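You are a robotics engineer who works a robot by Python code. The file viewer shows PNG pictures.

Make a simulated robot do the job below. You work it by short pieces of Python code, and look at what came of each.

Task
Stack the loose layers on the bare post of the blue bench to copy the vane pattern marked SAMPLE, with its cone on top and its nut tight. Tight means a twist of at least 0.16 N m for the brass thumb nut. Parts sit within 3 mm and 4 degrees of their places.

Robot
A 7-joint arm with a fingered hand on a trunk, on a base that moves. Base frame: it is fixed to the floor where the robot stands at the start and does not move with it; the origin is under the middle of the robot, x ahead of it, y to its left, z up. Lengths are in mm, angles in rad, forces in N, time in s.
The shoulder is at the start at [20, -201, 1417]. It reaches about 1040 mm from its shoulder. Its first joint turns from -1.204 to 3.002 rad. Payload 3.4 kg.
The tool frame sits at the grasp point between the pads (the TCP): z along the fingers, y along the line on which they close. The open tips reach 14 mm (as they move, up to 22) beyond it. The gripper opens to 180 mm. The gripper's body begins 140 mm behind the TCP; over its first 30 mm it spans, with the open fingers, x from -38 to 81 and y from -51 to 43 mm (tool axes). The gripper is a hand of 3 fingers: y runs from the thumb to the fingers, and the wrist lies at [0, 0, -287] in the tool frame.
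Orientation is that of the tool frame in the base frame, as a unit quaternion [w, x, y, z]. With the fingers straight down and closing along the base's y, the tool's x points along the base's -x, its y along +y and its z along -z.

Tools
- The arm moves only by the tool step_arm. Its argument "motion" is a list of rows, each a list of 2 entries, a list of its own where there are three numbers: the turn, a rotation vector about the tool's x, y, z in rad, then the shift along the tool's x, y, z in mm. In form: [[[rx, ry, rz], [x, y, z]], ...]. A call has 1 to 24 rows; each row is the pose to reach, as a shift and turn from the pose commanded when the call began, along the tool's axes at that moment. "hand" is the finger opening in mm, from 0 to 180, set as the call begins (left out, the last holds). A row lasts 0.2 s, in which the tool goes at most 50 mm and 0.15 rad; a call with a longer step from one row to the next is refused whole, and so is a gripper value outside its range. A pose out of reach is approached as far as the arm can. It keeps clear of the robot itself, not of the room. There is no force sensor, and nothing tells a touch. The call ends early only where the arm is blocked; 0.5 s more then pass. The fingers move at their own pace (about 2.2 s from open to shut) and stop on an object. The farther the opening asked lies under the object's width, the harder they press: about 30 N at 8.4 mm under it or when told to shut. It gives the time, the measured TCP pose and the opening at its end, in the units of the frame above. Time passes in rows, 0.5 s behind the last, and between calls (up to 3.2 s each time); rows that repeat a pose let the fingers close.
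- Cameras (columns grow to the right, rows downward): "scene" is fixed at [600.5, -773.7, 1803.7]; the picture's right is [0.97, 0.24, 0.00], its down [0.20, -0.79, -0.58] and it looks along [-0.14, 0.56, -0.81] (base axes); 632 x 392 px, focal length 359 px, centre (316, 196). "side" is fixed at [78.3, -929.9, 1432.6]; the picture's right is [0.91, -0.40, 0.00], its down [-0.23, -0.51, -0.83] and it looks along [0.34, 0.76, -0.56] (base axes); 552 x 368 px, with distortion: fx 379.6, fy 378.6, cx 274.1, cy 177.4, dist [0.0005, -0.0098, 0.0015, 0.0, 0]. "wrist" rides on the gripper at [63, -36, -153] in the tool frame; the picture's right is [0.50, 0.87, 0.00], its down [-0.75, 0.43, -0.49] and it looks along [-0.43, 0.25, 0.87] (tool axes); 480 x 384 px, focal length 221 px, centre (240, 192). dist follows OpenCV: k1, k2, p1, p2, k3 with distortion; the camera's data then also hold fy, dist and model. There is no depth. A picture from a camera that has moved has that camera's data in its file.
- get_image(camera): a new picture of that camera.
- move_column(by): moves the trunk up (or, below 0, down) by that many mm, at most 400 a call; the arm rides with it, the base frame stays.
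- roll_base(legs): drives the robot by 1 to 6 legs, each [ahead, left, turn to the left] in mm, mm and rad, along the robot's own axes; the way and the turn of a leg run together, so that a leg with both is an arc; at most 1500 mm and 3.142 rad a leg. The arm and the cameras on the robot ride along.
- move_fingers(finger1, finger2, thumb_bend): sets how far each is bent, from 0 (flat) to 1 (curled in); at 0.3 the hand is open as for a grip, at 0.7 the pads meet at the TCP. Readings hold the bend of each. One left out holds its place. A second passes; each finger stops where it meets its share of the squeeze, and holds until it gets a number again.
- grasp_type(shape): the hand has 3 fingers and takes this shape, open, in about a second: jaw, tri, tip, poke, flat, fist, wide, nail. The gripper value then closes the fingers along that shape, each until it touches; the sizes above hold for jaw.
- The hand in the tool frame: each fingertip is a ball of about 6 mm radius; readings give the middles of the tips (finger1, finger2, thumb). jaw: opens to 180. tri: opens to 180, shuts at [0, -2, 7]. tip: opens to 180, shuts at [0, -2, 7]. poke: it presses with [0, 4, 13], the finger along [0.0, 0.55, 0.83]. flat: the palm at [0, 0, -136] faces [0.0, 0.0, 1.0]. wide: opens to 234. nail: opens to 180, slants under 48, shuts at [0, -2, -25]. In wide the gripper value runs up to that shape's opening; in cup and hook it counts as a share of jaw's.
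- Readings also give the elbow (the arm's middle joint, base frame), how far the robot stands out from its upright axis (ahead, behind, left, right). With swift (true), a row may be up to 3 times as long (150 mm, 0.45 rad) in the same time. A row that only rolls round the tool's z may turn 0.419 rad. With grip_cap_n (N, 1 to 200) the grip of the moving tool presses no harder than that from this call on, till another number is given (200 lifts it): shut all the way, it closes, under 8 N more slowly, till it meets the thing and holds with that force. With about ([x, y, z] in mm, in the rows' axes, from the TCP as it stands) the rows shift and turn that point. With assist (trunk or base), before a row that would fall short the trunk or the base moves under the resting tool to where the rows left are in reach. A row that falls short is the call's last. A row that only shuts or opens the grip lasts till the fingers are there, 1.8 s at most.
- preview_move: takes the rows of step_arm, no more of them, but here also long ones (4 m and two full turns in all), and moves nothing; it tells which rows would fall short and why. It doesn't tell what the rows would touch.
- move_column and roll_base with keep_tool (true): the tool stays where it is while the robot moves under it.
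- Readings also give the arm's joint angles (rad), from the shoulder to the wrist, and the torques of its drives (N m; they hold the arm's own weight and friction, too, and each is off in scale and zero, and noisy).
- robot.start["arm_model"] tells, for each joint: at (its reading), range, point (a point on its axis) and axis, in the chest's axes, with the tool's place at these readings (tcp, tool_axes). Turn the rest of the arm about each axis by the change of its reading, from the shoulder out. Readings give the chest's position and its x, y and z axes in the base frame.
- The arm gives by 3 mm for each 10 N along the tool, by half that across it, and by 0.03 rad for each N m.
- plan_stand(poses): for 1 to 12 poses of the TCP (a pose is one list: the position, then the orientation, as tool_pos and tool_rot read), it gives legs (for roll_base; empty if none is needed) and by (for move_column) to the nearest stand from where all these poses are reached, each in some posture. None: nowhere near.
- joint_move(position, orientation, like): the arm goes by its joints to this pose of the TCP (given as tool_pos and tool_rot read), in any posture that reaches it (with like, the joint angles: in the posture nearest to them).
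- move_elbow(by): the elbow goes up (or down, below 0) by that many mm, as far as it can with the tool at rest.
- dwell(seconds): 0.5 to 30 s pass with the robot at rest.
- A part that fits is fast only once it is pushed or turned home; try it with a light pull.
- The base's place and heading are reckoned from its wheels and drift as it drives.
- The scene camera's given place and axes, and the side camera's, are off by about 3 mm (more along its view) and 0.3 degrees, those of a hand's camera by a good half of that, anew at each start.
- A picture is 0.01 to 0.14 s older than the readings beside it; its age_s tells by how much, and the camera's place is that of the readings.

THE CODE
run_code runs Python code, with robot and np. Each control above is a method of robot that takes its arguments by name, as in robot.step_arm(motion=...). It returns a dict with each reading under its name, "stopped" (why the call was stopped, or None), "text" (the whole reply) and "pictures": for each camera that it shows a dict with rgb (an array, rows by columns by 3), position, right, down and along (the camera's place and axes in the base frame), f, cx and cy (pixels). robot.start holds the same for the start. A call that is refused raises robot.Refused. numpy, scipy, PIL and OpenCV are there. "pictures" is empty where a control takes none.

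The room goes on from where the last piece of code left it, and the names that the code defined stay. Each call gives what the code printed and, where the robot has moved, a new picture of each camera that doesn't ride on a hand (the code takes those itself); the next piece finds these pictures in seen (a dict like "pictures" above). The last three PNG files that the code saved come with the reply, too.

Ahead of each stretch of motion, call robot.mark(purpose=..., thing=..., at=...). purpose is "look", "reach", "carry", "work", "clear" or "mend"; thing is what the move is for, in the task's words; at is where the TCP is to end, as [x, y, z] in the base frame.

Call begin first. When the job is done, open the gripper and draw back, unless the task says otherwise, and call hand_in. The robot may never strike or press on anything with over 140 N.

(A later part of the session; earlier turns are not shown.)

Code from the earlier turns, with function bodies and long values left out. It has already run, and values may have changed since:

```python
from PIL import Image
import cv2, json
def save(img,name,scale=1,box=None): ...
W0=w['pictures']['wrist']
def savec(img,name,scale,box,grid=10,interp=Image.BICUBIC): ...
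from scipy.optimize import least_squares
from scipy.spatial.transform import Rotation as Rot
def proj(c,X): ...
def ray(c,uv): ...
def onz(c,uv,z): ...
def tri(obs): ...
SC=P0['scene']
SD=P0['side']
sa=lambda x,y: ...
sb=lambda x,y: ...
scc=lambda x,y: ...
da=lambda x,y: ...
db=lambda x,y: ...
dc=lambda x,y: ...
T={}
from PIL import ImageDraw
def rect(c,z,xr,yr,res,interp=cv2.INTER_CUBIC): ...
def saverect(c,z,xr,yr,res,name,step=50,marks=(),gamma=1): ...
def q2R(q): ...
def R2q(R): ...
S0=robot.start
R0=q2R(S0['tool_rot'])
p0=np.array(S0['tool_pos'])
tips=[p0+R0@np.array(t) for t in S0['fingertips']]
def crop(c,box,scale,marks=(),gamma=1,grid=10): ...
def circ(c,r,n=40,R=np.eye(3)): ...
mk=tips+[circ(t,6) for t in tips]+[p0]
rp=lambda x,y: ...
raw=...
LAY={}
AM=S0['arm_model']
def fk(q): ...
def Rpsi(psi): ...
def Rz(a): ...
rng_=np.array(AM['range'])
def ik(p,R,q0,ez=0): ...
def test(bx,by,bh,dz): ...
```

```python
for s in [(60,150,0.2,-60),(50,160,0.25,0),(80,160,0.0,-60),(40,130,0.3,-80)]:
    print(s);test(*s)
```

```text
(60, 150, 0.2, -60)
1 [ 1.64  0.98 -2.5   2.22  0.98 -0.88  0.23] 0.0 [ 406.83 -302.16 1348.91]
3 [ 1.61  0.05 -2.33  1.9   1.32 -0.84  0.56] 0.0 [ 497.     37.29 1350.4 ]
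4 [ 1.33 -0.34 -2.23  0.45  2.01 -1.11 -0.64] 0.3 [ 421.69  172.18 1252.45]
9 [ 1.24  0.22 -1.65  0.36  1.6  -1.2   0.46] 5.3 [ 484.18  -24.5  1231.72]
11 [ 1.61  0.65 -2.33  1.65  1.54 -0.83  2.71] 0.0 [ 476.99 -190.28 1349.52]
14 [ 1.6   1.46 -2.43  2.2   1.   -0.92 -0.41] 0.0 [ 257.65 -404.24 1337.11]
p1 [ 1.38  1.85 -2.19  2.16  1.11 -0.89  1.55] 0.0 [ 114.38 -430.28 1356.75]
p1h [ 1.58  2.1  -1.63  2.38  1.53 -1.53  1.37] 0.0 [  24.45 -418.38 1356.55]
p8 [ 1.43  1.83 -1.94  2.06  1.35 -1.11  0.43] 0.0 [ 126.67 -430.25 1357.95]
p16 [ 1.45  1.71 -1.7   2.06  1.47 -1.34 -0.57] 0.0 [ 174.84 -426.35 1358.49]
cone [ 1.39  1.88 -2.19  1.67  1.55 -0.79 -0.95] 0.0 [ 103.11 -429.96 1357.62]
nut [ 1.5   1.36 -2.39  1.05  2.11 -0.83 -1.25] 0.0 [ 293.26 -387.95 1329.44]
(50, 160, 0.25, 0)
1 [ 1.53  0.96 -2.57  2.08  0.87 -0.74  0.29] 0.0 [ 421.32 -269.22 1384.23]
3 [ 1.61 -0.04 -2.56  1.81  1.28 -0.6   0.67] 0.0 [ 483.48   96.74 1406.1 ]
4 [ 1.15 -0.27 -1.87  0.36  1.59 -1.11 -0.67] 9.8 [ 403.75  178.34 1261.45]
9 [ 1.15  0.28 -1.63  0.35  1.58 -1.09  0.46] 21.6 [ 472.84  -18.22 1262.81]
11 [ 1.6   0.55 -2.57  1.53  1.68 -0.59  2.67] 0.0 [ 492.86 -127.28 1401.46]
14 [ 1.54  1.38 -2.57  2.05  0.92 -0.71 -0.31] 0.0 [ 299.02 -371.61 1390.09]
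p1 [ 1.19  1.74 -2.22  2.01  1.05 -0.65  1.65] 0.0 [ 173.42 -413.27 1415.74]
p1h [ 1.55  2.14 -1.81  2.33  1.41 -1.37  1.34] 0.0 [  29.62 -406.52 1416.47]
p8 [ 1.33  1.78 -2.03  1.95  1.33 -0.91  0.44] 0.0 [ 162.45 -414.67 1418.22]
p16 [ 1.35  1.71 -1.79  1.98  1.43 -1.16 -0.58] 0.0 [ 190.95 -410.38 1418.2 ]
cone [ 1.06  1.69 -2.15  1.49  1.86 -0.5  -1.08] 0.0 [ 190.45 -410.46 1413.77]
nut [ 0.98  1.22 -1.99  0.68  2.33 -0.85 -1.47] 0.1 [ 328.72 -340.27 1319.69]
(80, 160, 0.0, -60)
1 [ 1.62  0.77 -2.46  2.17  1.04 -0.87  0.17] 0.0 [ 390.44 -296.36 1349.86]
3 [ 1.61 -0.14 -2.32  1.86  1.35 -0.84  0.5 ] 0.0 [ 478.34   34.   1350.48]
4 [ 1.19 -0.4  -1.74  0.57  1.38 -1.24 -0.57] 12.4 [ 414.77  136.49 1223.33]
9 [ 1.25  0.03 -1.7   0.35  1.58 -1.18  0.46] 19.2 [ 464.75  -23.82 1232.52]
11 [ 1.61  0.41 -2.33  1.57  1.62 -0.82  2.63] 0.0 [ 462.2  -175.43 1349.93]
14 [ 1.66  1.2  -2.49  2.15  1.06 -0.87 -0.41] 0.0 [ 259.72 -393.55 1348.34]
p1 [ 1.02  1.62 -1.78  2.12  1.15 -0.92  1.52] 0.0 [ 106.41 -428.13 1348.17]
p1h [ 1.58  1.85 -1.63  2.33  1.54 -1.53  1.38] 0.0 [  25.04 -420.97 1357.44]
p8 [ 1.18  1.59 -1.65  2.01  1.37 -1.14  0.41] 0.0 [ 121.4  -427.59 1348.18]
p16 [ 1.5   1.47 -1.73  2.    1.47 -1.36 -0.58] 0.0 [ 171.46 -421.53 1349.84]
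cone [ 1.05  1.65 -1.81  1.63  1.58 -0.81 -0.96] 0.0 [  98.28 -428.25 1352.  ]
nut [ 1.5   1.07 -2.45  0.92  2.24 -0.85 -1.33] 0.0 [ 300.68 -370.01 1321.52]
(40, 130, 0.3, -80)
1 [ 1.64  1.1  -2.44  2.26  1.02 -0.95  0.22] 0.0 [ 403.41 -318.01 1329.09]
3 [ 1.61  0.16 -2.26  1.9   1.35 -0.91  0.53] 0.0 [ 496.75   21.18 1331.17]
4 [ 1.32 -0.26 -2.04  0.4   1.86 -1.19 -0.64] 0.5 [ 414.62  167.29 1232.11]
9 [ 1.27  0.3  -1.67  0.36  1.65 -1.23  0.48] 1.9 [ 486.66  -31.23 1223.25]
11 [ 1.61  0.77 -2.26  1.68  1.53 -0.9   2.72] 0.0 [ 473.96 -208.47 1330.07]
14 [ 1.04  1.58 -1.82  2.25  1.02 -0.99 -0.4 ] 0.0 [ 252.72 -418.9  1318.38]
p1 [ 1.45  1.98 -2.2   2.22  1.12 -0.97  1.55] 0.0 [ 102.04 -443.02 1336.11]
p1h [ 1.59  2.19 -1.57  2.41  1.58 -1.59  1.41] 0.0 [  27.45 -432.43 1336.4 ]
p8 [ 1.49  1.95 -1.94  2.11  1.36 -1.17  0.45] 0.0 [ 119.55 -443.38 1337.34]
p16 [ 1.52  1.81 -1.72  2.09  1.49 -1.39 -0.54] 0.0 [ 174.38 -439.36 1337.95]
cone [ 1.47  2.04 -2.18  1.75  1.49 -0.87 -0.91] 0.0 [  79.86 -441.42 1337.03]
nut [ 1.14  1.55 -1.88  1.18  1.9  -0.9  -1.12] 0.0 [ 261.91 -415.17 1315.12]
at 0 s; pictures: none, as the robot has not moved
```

```python
for s in [(75,135,0.35,-80),(80,130,0.33,-60)]:
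    print(s);test(*s)
poses=[]
for k in [1,3,4,9,11,14]:
    l=LAY[k];p=np.r_[l['h']+80*np.array([np.cos(l['th']),np.sin(l['th'])]),821];poses.append(list(p)+R2q(Rpsi(l['th']+np.pi)))
poses.append([396,-333,1055]+R2q(Rpsi(np.radians(39))));poses.append([396,-333,836]+R2q(Rpsi(np.radians(39))))
poses.append([524,-563,821]+R2q(Rpsi(2.5)))
r=robot.plan_stand(poses=[[float(x) for x in p] for p in poses]);print(r['text'])
```

```text
(75, 135, 0.35, -80)
1 [ 1.66  1.2  -2.53  2.36  0.88 -0.96  0.3 ] 0.0 [ 431.74 -325.17 1327.37]
3 [ 1.61  0.2  -2.28  2.02  1.26 -0.92  0.68] 0.0 [ 540.35   33.46 1331.  ]
4 [ 1.57 -0.13 -2.43  0.95  2.18 -0.9  -0.39] 0.0 [ 495.3   147.07 1313.61]
9 [ 1.58  0.5  -2.46  0.96  2.2  -0.89  0.7 ] 0.0 [ 546.89  -84.28 1317.25]
11 [ 1.61  0.91 -2.27  1.84  1.39 -0.92  2.84] 0.0 [ 503.1  -230.73 1329.16]
14 [ 1.09  1.7  -1.98  2.34  0.91 -0.93 -0.34] 0.0 [ 273.9  -417.95 1337.41]
p1 [ 1.48  2.15 -2.27  2.27  1.06 -0.98  1.5 ] 0.0 [  96.92 -428.51 1335.33]
p1h [ 1.58  2.38 -1.57  2.48  1.58 -1.59  1.34] 0.0 [  22.1  -407.57 1336.22]
p8 [ 1.51  2.12 -1.99  2.19  1.32 -1.18  0.42] 0.0 [ 117.05 -431.47 1336.83]
p16 [ 1.54  1.98 -1.75  2.2   1.47 -1.4  -0.55] 0.0 [ 172.57 -434.1  1337.2 ]
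cone [ 1.49  2.19 -2.21  1.78  1.46 -0.88 -0.96] 0.0 [  85.17 -426.28 1336.69]
nut [ 1.16  1.69 -1.97  1.29  1.91 -0.83 -1.12] 0.0 [ 277.88 -416.72 1334.35]
(80, 130, 0.33, -60)
1 [ 1.63  1.12 -2.57  2.32  0.84 -0.91  0.37] 0.0 [ 449.55 -314.71 1343.48]
3 [ 1.61  0.12 -2.34  1.97  1.25 -0.85  0.71] 0.0 [ 536.25   48.63 1350.21]
4 [ 1.53 -0.22 -2.52  0.84  2.29 -0.89 -0.46] 0.0 [ 482.16  160.32 1315.35]
9 [ 1.55  0.41 -2.54  0.89  2.31 -0.86  0.65] 0.0 [ 548.75  -69.   1324.28]
11 [ 1.61  0.83 -2.34  1.81  1.4  -0.84  2.87] 0.0 [ 513.65 -219.08 1348.48]
14 [ 0.9   1.63 -1.85  2.31  0.86 -0.89 -0.28] 0.0 [ 290.47 -419.63 1347.88]
p1 [ 1.47  2.08 -2.33  2.25  1.   -0.91  1.56] 0.0 [ 115.87 -437.87 1354.99]
p1h [ 1.57  2.36 -1.64  2.49  1.53 -1.54  1.36] 0.0 [  23.61 -414.37 1356.22]
p8 [ 1.5   2.07 -2.04  2.18  1.28 -1.12  0.45] 0.0 [ 128.03 -439.23 1356.95]
p16 [ 1.53  1.94 -1.8   2.2   1.43 -1.34 -0.52] 0.0 [ 179.09 -440.66 1357.44]
cone [ 1.47  2.13 -2.27  1.77  1.45 -0.8  -0.93] 0.0 [ 100.12 -435.56 1356.8 ]
nut [ 1.02  1.63 -1.88  1.28  1.94 -0.77 -1.12] 0.0 [ 289.81 -419.86 1348.16]
legs: [[150.0, 75.0, 0.0], [0.0, 0.0, 0.524]]
by: -200.0
at 0 s; pictures: scene, side
```

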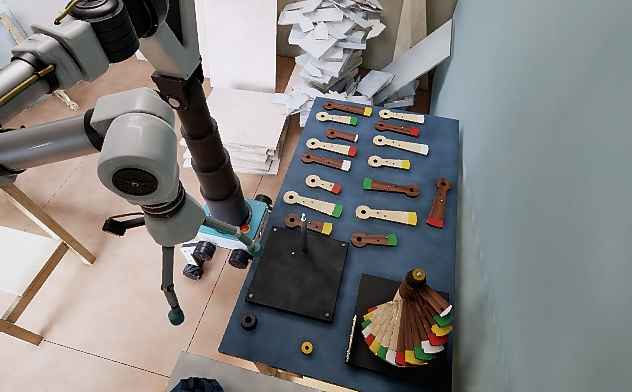

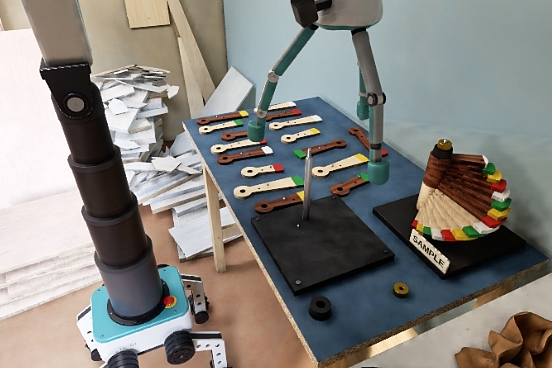

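```python
LOG=[];PICS=[]
def wr(tag=''):
    c=robot.get_image(camera='wrist')['pictures']['wrist'];c['tag']=tag
    c['st']=dict(LAST);PICS.append(c);return c
def keep(r):
    global LAST
    LAST={k:v for k,v in r.items() if k not in('pictures','text')};LOG.append(LAST);return r
keep(S0);W0['st']=dict(LAST);W0['tag']='start';PICS.append(W0)
robot.mark(purpose='reach',thing='first layer (short light vane with red tip)',at=[556,-275,1118])
r=keep(robot.roll_base(legs=[[87,128,0.33]]));print(r['text'])
W1=wr('afterroll')
r=keep(robot.move_column(by=-80));print(r['text'])
W2=wr('aftercol')
save(W1['rgb'],'a.png',3);save(W2['rgb'],'b.png',3)
```

```text
t: 2.4
tool_pos: [556.0, -275.5, 1197.2]
tool_rot: [-0.001, -0.164, 0.987, 0.0]
width: 179.8
shape: jaw
bend: [0.3, 0.3, 0.3]
fingertips: [[83.5, 48.7, 6.4], [-83.0, 48.4, 7.8], [-0.3, -96.7, 7.6]]
joint angles: [1.538, 1.787, -1.332, 2.161, 1.688, -1.74, -1.189]
joint torques: [4.63, 1.25, 9.91, -1.22, -0.81, 0.05, -0.05]
elbow: [224.0, -425.2, 1426.6]
trunk travel left (down, up): [-523.0, 20.0]
robot x, y, heading: [64.0, 141.8, 0.328]
stands out: [422.0, 277.0, 268.0, 661.0]
chest position: [67.7, 131.9, 1415.9]
chest axes: [[0.9463, 0.3233, -0.0011], [-0.3233, 0.9463, 0.0062], [0.003, -0.0055, 1.0]]
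t: 4.1
tool_pos: [555.6, -275.4, 1119.8]
tool_rot: [-0.001, -0.164, 0.987, 0.0]
width: 179.8
shape: jaw
bend: [0.3, 0.3, 0.3]
fingertips: [[83.5, 48.7, 6.4], [-83.0, 48.4, 7.8], [-0.3, -96.7, 7.6]]
joint angles: [0.897, 1.88, -0.826, 2.162, 1.773, -1.539, -1.216]
joint torques: [4.32, 13.56, 9.45, -1.57, -0.98, 0.01, -0.1]
elbow: [215.4, -417.4, 1413.0]
trunk travel left (down, up): [-443.0, 100.0]
robot x, y, heading: [64.1, 141.7, 0.328]
stands out: [422.0, 278.0, 268.0, 658.0]
chest position: [71.5, 132.8, 1338.3]
chest axes: [[0.9462, 0.3234, -0.0062], [-0.3234, 0.9463, 0.0062], [0.0079, -0.0039, 1.0]]
at 4 s; pictures: scene, side, a.png, b.png
```

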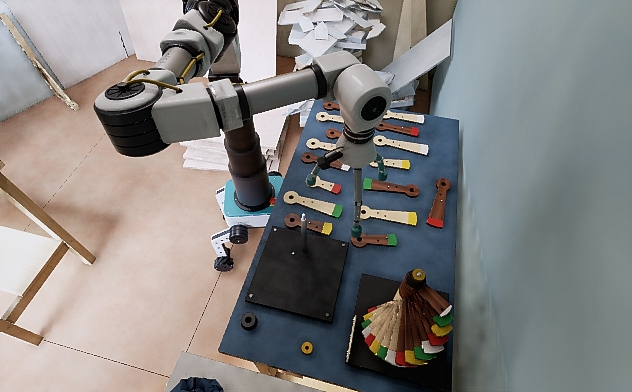

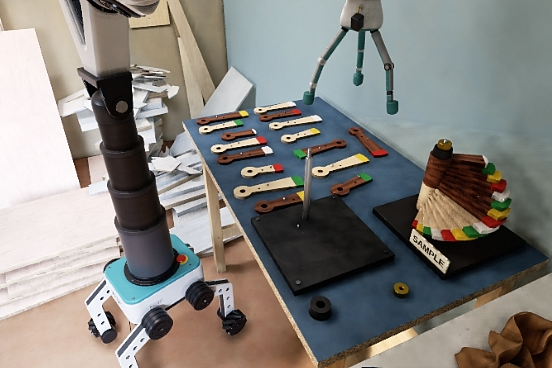

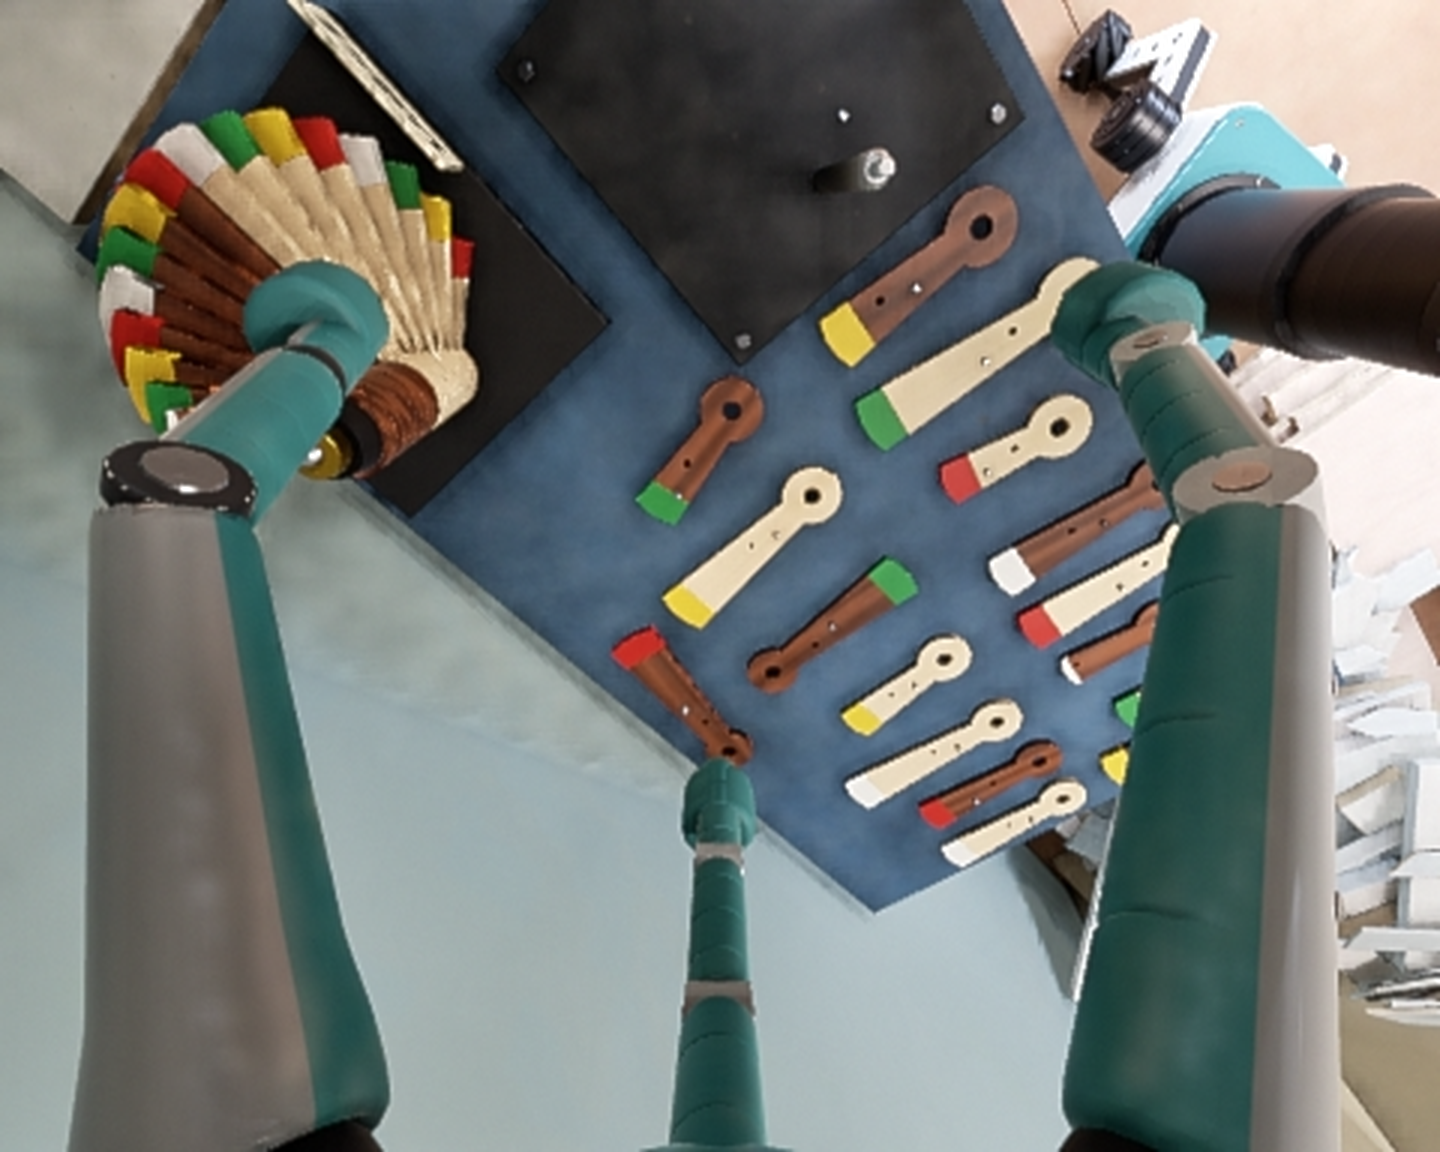

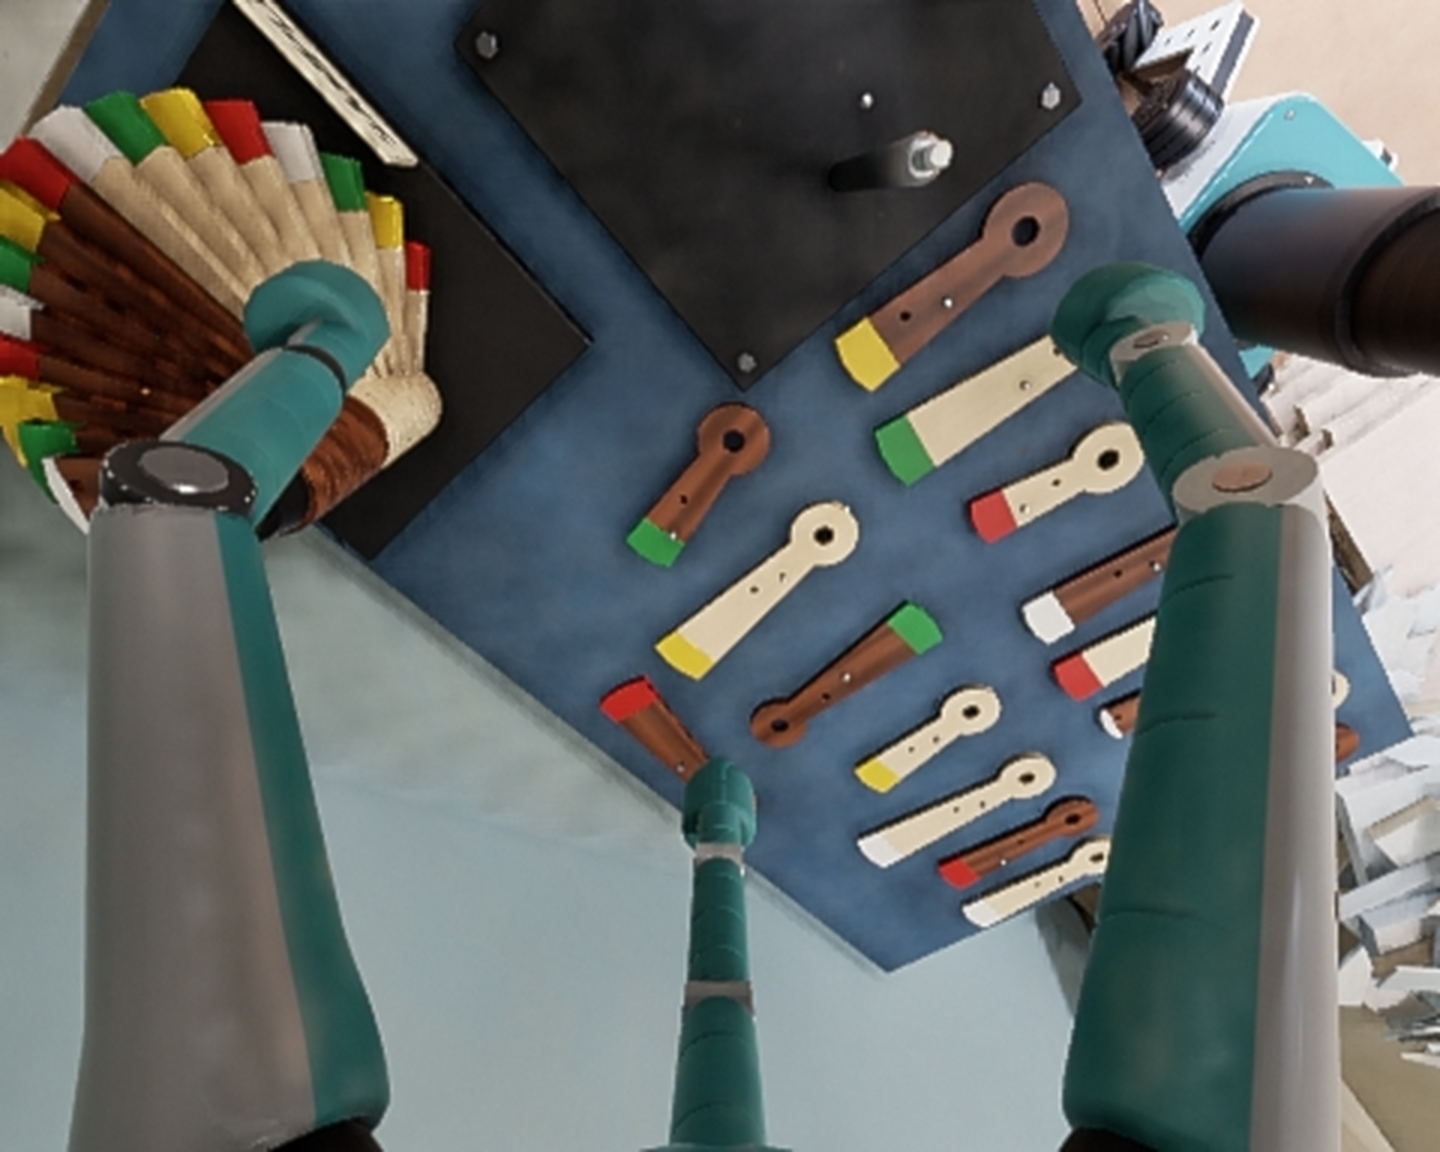

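```python
from scipy.spatial.transform import Slerp
def psi_of(R): return np.arctan2(R[1,0]-0*R[0,1],R[0,0])
def wrap(a): return (a+np.pi)%(2*np.pi)-np.pi
# camera mount (nominal) in the tool frame
def camR(c): return np.stack([c['right'],c['down'],c['along']],1)
for c in PICS:
    R=q2R(c['st']['tool_rot']);print((R.T@camR(c)).round(4).tolist(),R.T@(c['position']-np.array(c['st']['tool_pos'])))
CMD=dict(p=np.array(LAST['tool_pos']),R=q2R(LAST['tool_rot']))
def bez(P,n=200):
    P=np.array(P,float);t=np.linspace(0,1,n)[:,None,None];Q=np.repeat(P[None],n,0)
    while Q.shape[1]>1: Q=Q[:,:-1]*(1-t)+Q[:,1:]*t
    return Q[:,0]
def timed(P,Rs,vmax=46,wmax=0.14,acc=16,v0=8,v1=6,vlim=None):
    """dense path -> rows"""
    P=np.array(P);RR=Rot.from_matrix(np.array(Rs))
    dp=np.linalg.norm(np.diff(P,axis=0),axis=1);da=(RR[:-1].inv()*RR[1:]).magnitude()
    ds=np.maximum(np.maximum(dp,da*vmax/wmax),1e-6);s=np.r_[0,np.cumsum(ds)]
    v=np.full(len(s),float(vmax))
    if vlim is not None: v=np.minimum(v,vlim)
    v[0]=min(v[0],v0);v[-1]=min(v[-1],v1)
    for i in range(1,len(s)): v[i]=min(v[i],np.sqrt(v[i-1]**2+2*acc*ds[i-1]))
    for i in range(len(s)-2,-1,-1): v[i]=min(v[i],np.sqrt(v[i+1]**2+2*acc*ds[i]))
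    t=np.r_[0,np.cumsum(ds/(0.5*(v[1:]+v[:-1])))];n=max(1,int(np.ceil(t[-1])))
    tt=np.linspace(0,t[-1],n+1)[1:];sl=Slerp(t,RR)
    return [(np.array([np.interp(x,t,P[:,j]) for j in range(3)]),sl(min(x,t[-1])).as_matrix()) for x in tt]
def rows_of(poses):
    p,R=CMD['p'],CMD['R']
    return [[[float(x) for x in Rot.from_matrix(R.T@Q).as_rotvec()],[float(x) for x in R.T@(q-p)]] for q,Q in poses]
def run(poses,hand=None,quiet=False,**kw):
    n=int(np.ceil(len(poses)/24));m=int(np.ceil(len(poses)/n))
    for i in range(0,len(poses),m):
        ch=poses[i:i+m];a=dict(kw)
        if hand is not None and i==0: a['hand']=float(hand)
        r=keep(robot.step_arm(motion=rows_of(ch),**a))
        CMD['p'],CMD['R']=ch[-1][0].copy(),ch[-1][1].copy()
        if r['stopped']:
            print('STOPPED',r['text']);raise RuntimeError('stopped')
    if not quiet: st()
    return r
def st():
    R=q2R(LAST['tool_rot']);p=np.array(LAST['tool_pos'])
    print('t',LAST['t'],'pos',p,'err',p-CMD['p'],'psi',np.degrees(psi_of(R)).round(2),'roterr(deg)',np.degrees(Rot.from_matrix(R@CMD['R'].T).as_rotvec()),'w',LAST['width'])
    print('   tips',LAST['fingertips'],'q',LAST['joint angles'],'tq',LAST['joint torques'])
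def smooth(t): t=np.clip(t,0,1);return t*t*(3-2*t)
def rinterp(R0,R1,u,turn=None):
    """from R0 to R1; turn = yaw change to use (rad), if given"""
    if turn is None: turn=wrap(psi_of(R1)-psi_of(R0))
    rv=Rot.from_matrix((Rz(turn)@R0).T@R1).as_rotvec()
    return [Rz(turn*x)@R0@Rot.from_rotvec(rv*x).as_matrix() for x in u]
def line(p1,R1=None,**kw):
    if R1 is None: R1=CMD['R']
    u=np.linspace(0,1,60);return timed(CMD['p']+u[:,None]*(np.array(p1)-CMD['p']),rinterp(CMD['R'],R1,u),**kw)
tgt=np.array([469,-24.4,890.]);R1=Rpsi(np.radians(170.6))
P=bez([CMD['p'],[520,-130,1100],[469,-24.4,1020],tgt]);poses=timed(P,rinterp(CMD['R'],R1,smooth(np.linspace(0,1.15,200))))
print(len(poses));print(robot.preview_move(motion=rows_of(poses))['text'])
robot.mark(purpose='reach',thing='first layer (short light vane with red tip)',at=[469,-24,821])
r=run(poses,hand=76)
W3=wr('pre1');save(W3['rgb'],'a.png',3)
```

```text
[[0.4993, -0.7546, -0.426], [0.8664, 0.4351, 0.2448], [0.0007, -0.4913, 0.871]] [  62.57  -36.37 -153.4 ]
[[0.5016, -0.7523, -0.4272], [0.8651, 0.4371, 0.2459], [0.0018, -0.4928, 0.8701]] [  63.43  -38.08 -153.99]
[[0.5013, -0.7527, -0.4265], [0.8652, 0.4368, 0.2462], [0.001, -0.4924, 0.8703]] [  63.48  -37.01 -153.19]
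11
would fall short: row 6, 7, 8, 9, 10 (row 6: joint 4 at its end (1 is at the shoulder); short by 23.0 mm and 0.052 rad; another posture of the arm reaches the last pose; with assist the robot looks for a place from which the rows are in reach)
fingertips at the last pose, as now bent (base frame): [[394.0, 36.0, 882.0], [557.0, 9.0, 882.0], [452.0, -120.0, 882.0]]
t 6.6 pos [ 501.8 -103.6 1051. ] err [ 32.8 -79.2 161. ] psi -177.02 roterr(deg) [ 0.25  0.21 12.38] w 75.9
   tips [[39.5, 21.6, 7.2], [-37.6, 21.4, 7.9], [0.7, -44.8, 6.2]] q [0.785, 1.623, -0.789, 2.522, 1.587, -1.538, -0.382] tq [7.69, 12.73, 8.58, 0.08, -0.74, -0.07, -0.03]
at 7 s; pictures: scene, side, a.png
```

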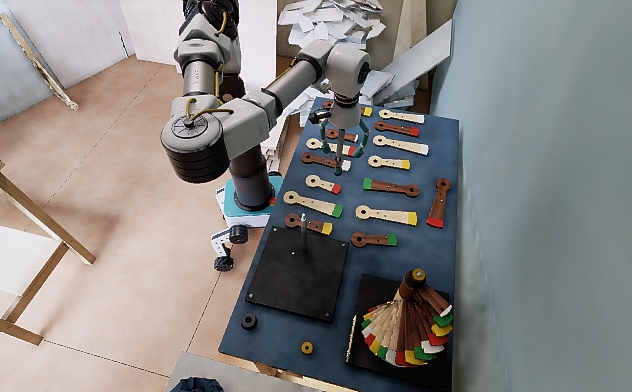

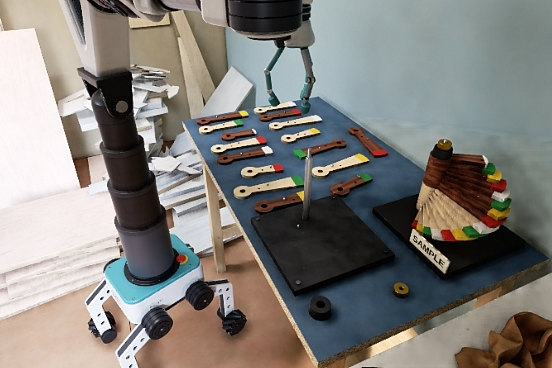

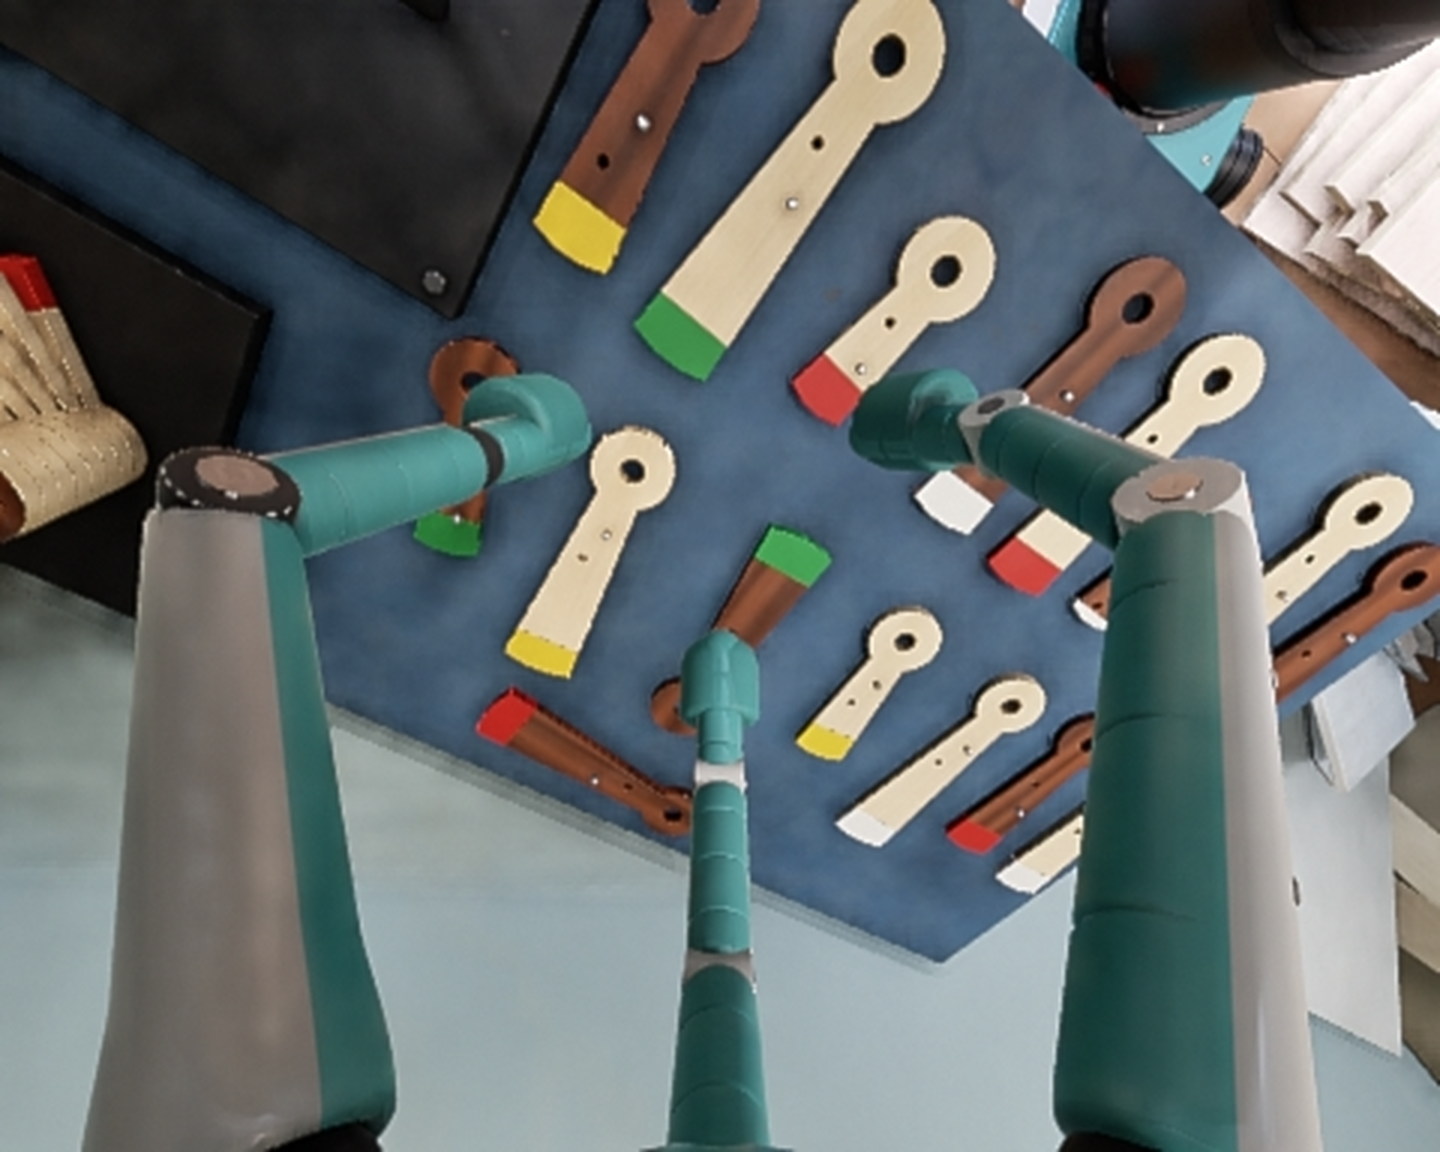

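```python
print(r['text'])
print(robot.preview_move(motion=[[[0,0,0],[0,0,0]]])['text'])
Rm=q2R(LAST['tool_rot']);pm=np.array(LAST['tool_pos'])
print([pm+Rm@np.array(t) for t in LAST['fingertips']])
def chest(): return np.array(LAST['chest position']),np.array(LAST['chest axes']).T
C,CA=chest();pp,RR,_=fk(np.array(LAST['joint angles']));print(C+CA@pp,pm)
def ikw(p,psi,ez=0,q0=None):
    C,CA=chest()
    return ik(CA.T@(np.array(p)-C),CA.T@Rpsi(psi),np.array(LAST['joint angles']) if q0 is None else q0,ez)
for z in (821,900,950,1000,1055):
    print(z)
    for y in (200,100,0,-100,-200,-300):
        print('  ',y,[(x,round(ikw([x,y,z],3.0)[0][3],2)) for x in (400,440,480,520,560)])
```

```text
t: 6.6
tool_pos: [501.8, -103.6, 1051.0]
tool_rot: [-0.002, -0.026, 1.0, 0.002]
width: 75.9
shape: jaw
bend: [0.53, 0.53, 0.53]
fingertips: [[39.5, 21.6, 7.2], [-37.6, 21.4, 7.9], [0.7, -44.8, 6.2]]
joint angles: [0.785, 1.623, -0.789, 2.522, 1.587, -1.538, -0.382]
joint torques: [7.69, 12.73, 8.58, 0.08, -0.74, -0.07, -0.03]
elbow: [290.8, -405.6, 1354.1]
out of reach, approached as far as the arm can: row 6 (row 6: joint 4 at its end (1 is at the shoulder); short by 22.0 mm and 0.052 rad)
joints allow a turn about the tool's z of: [3.491, -2.443]
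trunk travel left (down, up): [-443.0, 100.0]
robot x, y, heading: [64.1, 141.6, 0.328]
stands out: [416.0, 277.0, 268.0, 668.0]
chest position: [70.7, 133.7, 1338.2]
chest axes: [[0.9462, 0.3234, -0.0065], [-0.3234, 0.9463, 0.0057], [0.008, -0.0033, 1.0]]
every row is in reach
fingertips at the last pose, as now bent (base frame): [[461.0, -84.0, 1043.0], [537.0, -80.0, 1043.0], [503.0, -149.0, 1044.0]]
[array([ 461.2 ,  -84.05, 1044.04]), array([ 538.2 ,  -80.24, 1043.04]), array([ 503.4 , -148.35, 1044.62])]
[ 498.9   -97.   1053.47] [ 501.8 -103.6 1051. ]
821
   200 [(400, np.float64(2.29)), (440, np.float64(2.22)), (480, np.float64(2.14)), (520, np.float64(2.04)), (560, np.float64(1.94))]
   100 [(400, np.float64(2.43)), (440, np.float64(2.35)), (480, np.float64(2.27)), (520, np.float64(2.17)), (560, np.float64(2.07))]
   0 [(400, np.float64(2.49)), (440, np.float64(2.42)), (480, np.float64(2.33)), (520, np.float64(2.23)), (560, np.float64(2.13))]
   -100 [(400, np.float64(2.49)), (440, np.float64(2.41)), (480, np.float64(2.33)), (520, np.float64(2.23)), (560, np.float64(2.12))]
   -200 [(400, np.float64(2.41)), (440, np.float64(2.33)), (480, np.float64(2.25)), (520, np.float64(2.16)), (560, np.float64(2.05))]
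   -300 [(400, np.float64(2.27)), (440, np.float64(2.19)), (480, np.float64(2.11)), (520, np.float64(2.02)), (560, np.float64(1.91))]
900
   200 [(400, np.float64(2.43)), (440, np.float64(2.35)), (480, np.float64(2.26)), (520, np.float64(2.16)), (560, np.float64(2.05))]
   100 [(400, np.float64(2.51)), (440, np.float64(2.49)), (480, np.float64(2.4)), (520, np.float64(2.29)), (560, np.float64(2.18))]
   0 [(400, np.float64(2.51)), (440, np.float64(2.51)), (480, np.float64(2.47)), (520, np.float64(2.36)), (560, np.float64(2.25))]
   -100 [(400, np.float64(2.51)), (440, np.float64(2.51)), (480, np.float64(2.46)), (520, np.float64(2.35)), (560, np.float64(2.24))]
   -200 [(400, np.float64(2.51)), (440, np.float64(2.48)), (480, np.float64(2.38)), (520, np.float64(2.28)), (560, np.float64(2.16))]
   -300 [(400, np.float64(2.4)), (440, np.float64(2.32)), (480, np.float64(2.23)), (520, np.float64(2.13)), (560, np.float64(2.02))]
950
   200 [(400, np.float64(2.49)), (440, np.float64(2.4)), (480, np.float64(2.31)), (520, np.float64(2.24)), (560, np.float64(2.09))]
   100 [(400, np.float64(2.51)), (440, np.float64(2.51)), (480, np.float64(2.46)), (520, np.float64(2.35)), (560, np.float64(2.23))]
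   0 [(400, np.float64(2.51)), (440, np.float64(2.51)), (480, np.float64(2.51)), (520, np.float64(2.42)), (560, np.float64(2.3))]
   -100 [(400, np.float64(2.51)), (440, np.float64(2.51)), (480, np.float64(2.51)), (520, np.float64(2.41)), (560, np.float64(2.29))]
   -200 [(400, np.float64(2.51)), (440, np.float64(2.51)), (480, np.float64(2.44)), (520, np.float64(2.33)), (560, np.float64(2.21))]
   -300 [(400, np.float64(2.46)), (440, np.float64(2.37)), (480, np.float64(2.28)), (520, np.float64(2.18)), (560, np.float64(2.07))]
1000
   200 [(400, np.float64(2.51)), (440, np.float64(2.44)), (480, np.float64(2.34)), (520, np.float64(2.24)), (560, np.float64(2.12))]
   100 [(400, np.float64(2.51)), (440, np.float64(2.51)), (480, np.float64(2.49)), (520, np.float64(2.38)), (560, np.float64(2.26))]
   0 [(400, np.float64(2.51)), (440, np.float64(2.51)), (480, np.float64(2.51)), (520, np.float64(2.45)), (560, np.float64(2.33))]
   -100 [(400, np.float64(2.51)), (440, np.float64(2.51)), (480, np.float64(2.51)), (520, np.float64(2.45)), (560, np.float64(2.32))]
   -200 [(400, np.float64(2.51)), (440, np.float64(2.51)), (480, np.float64(2.47)), (520, np.float64(2.36)), (560, np.float64(2.24))]
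   -300 [(400, np.float64(2.49)), (440, np.float64(2.4)), (480, np.float64(2.31)), (520, np.float64(2.21)), (560, np.float64(2.09))]
1055
   200 [(400, np.float64(2.51)), (440, np.float64(2.45)), (480, np.float64(2.35)), (520, np.float64(2.25)), (560, np.float64(2.13))]
   100 [(400, np.float64(2.51)), (440, np.float64(2.51)), (480, np.float64(2.51)), (520, np.float64(2.39)), (560, np.float64(2.27))]
   0 [(400, np.float64(2.51)), (440, np.float64(2.51)), (480, np.float64(2.51)), (520, np.float64(2.47)), (560, np.float64(2.34))]
   -100 [(400, np.float64(2.51)), (440, np.float64(2.51)), (480, np.float64(2.51)), (520, np.float64(2.46)), (560, np.float64(2.34))]
   -200 [(400, np.float64(2.51)), (440, np.float64(2.51)), (480, np.float64(2.49)), (520, np.float64(2.37)), (560, np.float64(2.25))]
   -300 [(400, np.float64(2.5)), (440, np.float64(2.42)), (480, np.float64(2.32)), (520, np.float64(2.22)), (560, np.float64(2.1))]
at 7 s; pictures: scene, side
```

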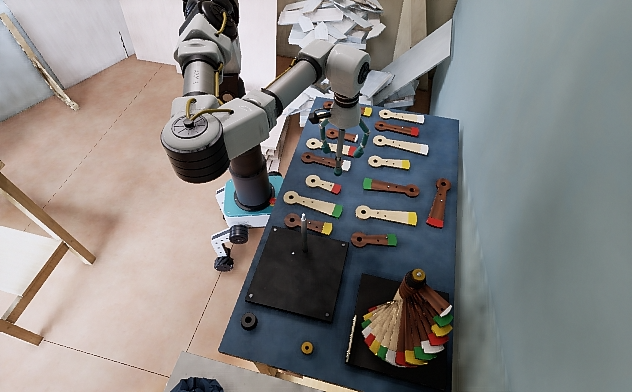

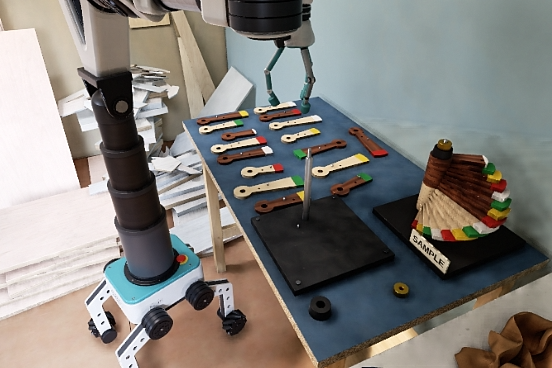

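```python
CMD=dict(p=np.array(LAST['tool_pos'])-[0.5,0.2,0.5],R=q2R(LAST['tool_rot']))
def okprev(poses):
    idx=np.unique(np.linspace(0,len(poses)-1,min(24,len(poses))).round().astype(int))
    t=robot.preview_move(motion=rows_of([poses[i] for i in idx]))['text']
    if not t.startswith('every row is in reach'): print(t);return False
    return True
def run(poses,hand=None,quiet=False,**kw):
    if not okprev(poses): raise RuntimeError('preview')
    n=int(np.ceil(len(poses)/24));m=int(np.ceil(len(poses)/n))
    for i in range(0,len(poses),m):
        ch=poses[i:i+m];a=dict(kw)
        if hand is not None and i==0: a['hand']=float(hand)
        r=keep(robot.step_arm(motion=rows_of(ch),**a))
        CMD['p'],CMD['R']=ch[-1][0].copy(),ch[-1][1].copy()
        if r['stopped'] or 'out of reach' in r['text']:
            print('STOPPED',r['text']);raise RuntimeError('stopped')
    if not quiet: st()
    return r
tgt=np.array([469,-24.4,870.]);R1=Rpsi(np.radians(170.6))
P=bez([CMD['p'],[535,-70,980],[490,-30,915],tgt]);poses=timed(P,rinterp(CMD['R'],R1,smooth(np.linspace(0,1.1,200))))
r=run(poses,hand=72);print(r['text'])
W4=wr('pre1');save(W4['rgb'],'a.png',3)
```

```text
t 8.7 pos [468.  -25.3 870.1] err [-1.  -0.9  0.1] psi 170.48 roterr(deg) [ 0.    0.   -0.12] w 71.7
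   tips [[35.8, 21.7, 7.9], [-37.1, 21.5, 7.2], [-0.6, -41.9, 6.9]] q [0.476, 1.276, -1.058, 2.464, 0.958, -1.45, 0.072] tq [8.51, 12.35, 7.21, 3.79, -0.88, 0.06, -0.08]
t: 8.7
tool_pos: [468.0, -25.3, 870.1]
tool_rot: [0.0, 0.083, 0.997, 0.0]
width: 71.7
shape: jaw
bend: [0.54, 0.54, 0.54]
fingertips: [[35.8, 21.7, 7.9], [-37.1, 21.5, 7.2], [-0.6, -41.9, 6.9]]
joint angles: [0.476, 1.276, -1.058, 2.464, 0.958, -1.45, 0.072]
joint torques: [8.51, 12.35, 7.21, 3.79, -0.88, 0.06, -0.08]
elbow: [343.7, -358.5, 1223.8]
joints allow a turn about the tool's z of: [3.316, -3.142]
trunk travel left (down, up): [-443.0, 100.0]
robot x, y, heading: [64.1, 141.7, 0.328]
stands out: [410.0, 276.0, 268.0, 642.0]
chest position: [69.3, 134.0, 1337.7]
chest axes: [[0.9462, 0.3234, -0.0068], [-0.3234, 0.9463, 0.0053], [0.0082, -0.0028, 1.0]]
at 9 s; pictures: scene, side, a.png
```

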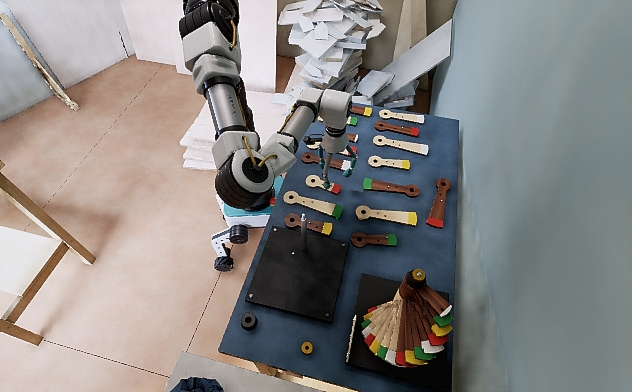

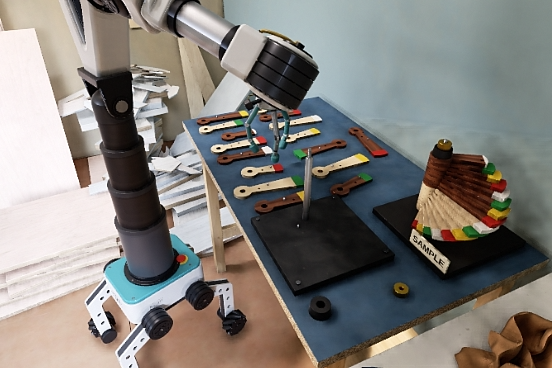

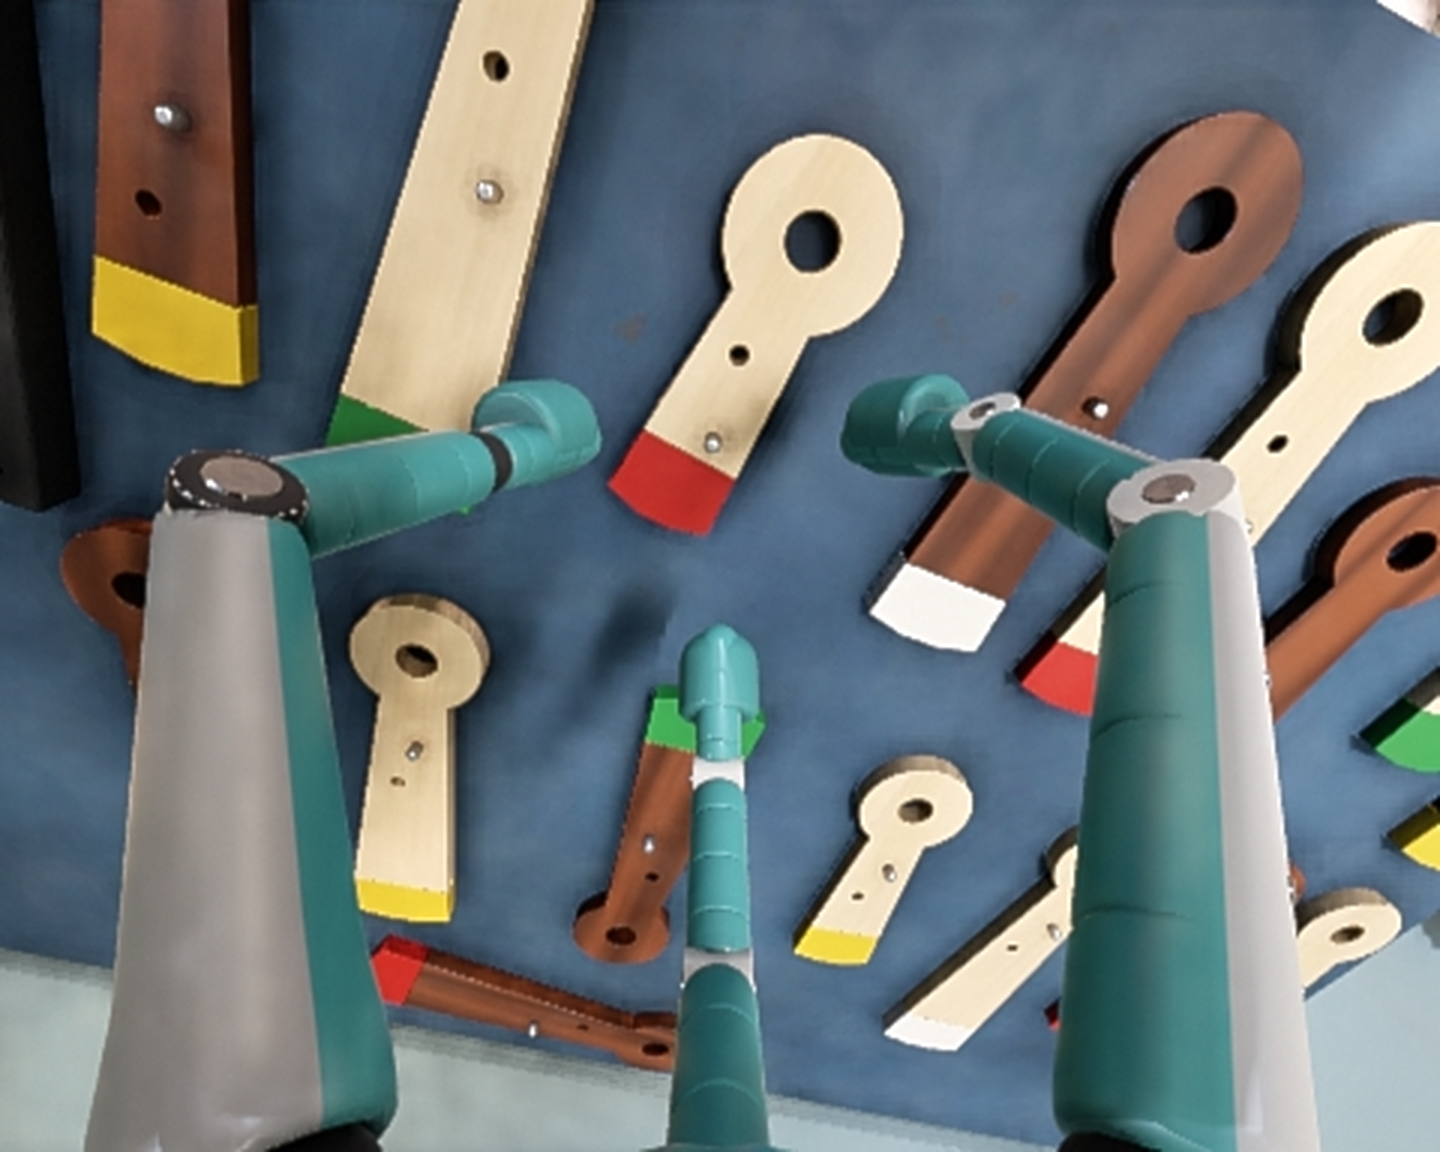

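```python
saverect(W4,811,(360,530),(-75,20),9,'a.png',step=10)
crop(W4,(140,30,340,250),7).save('b.png')
saverect(W3,811,(300,560),(-230,120),4.2,'c.png',step=20)
```

```text
at 9 s; pictures: a.png, b.png, c.png
```

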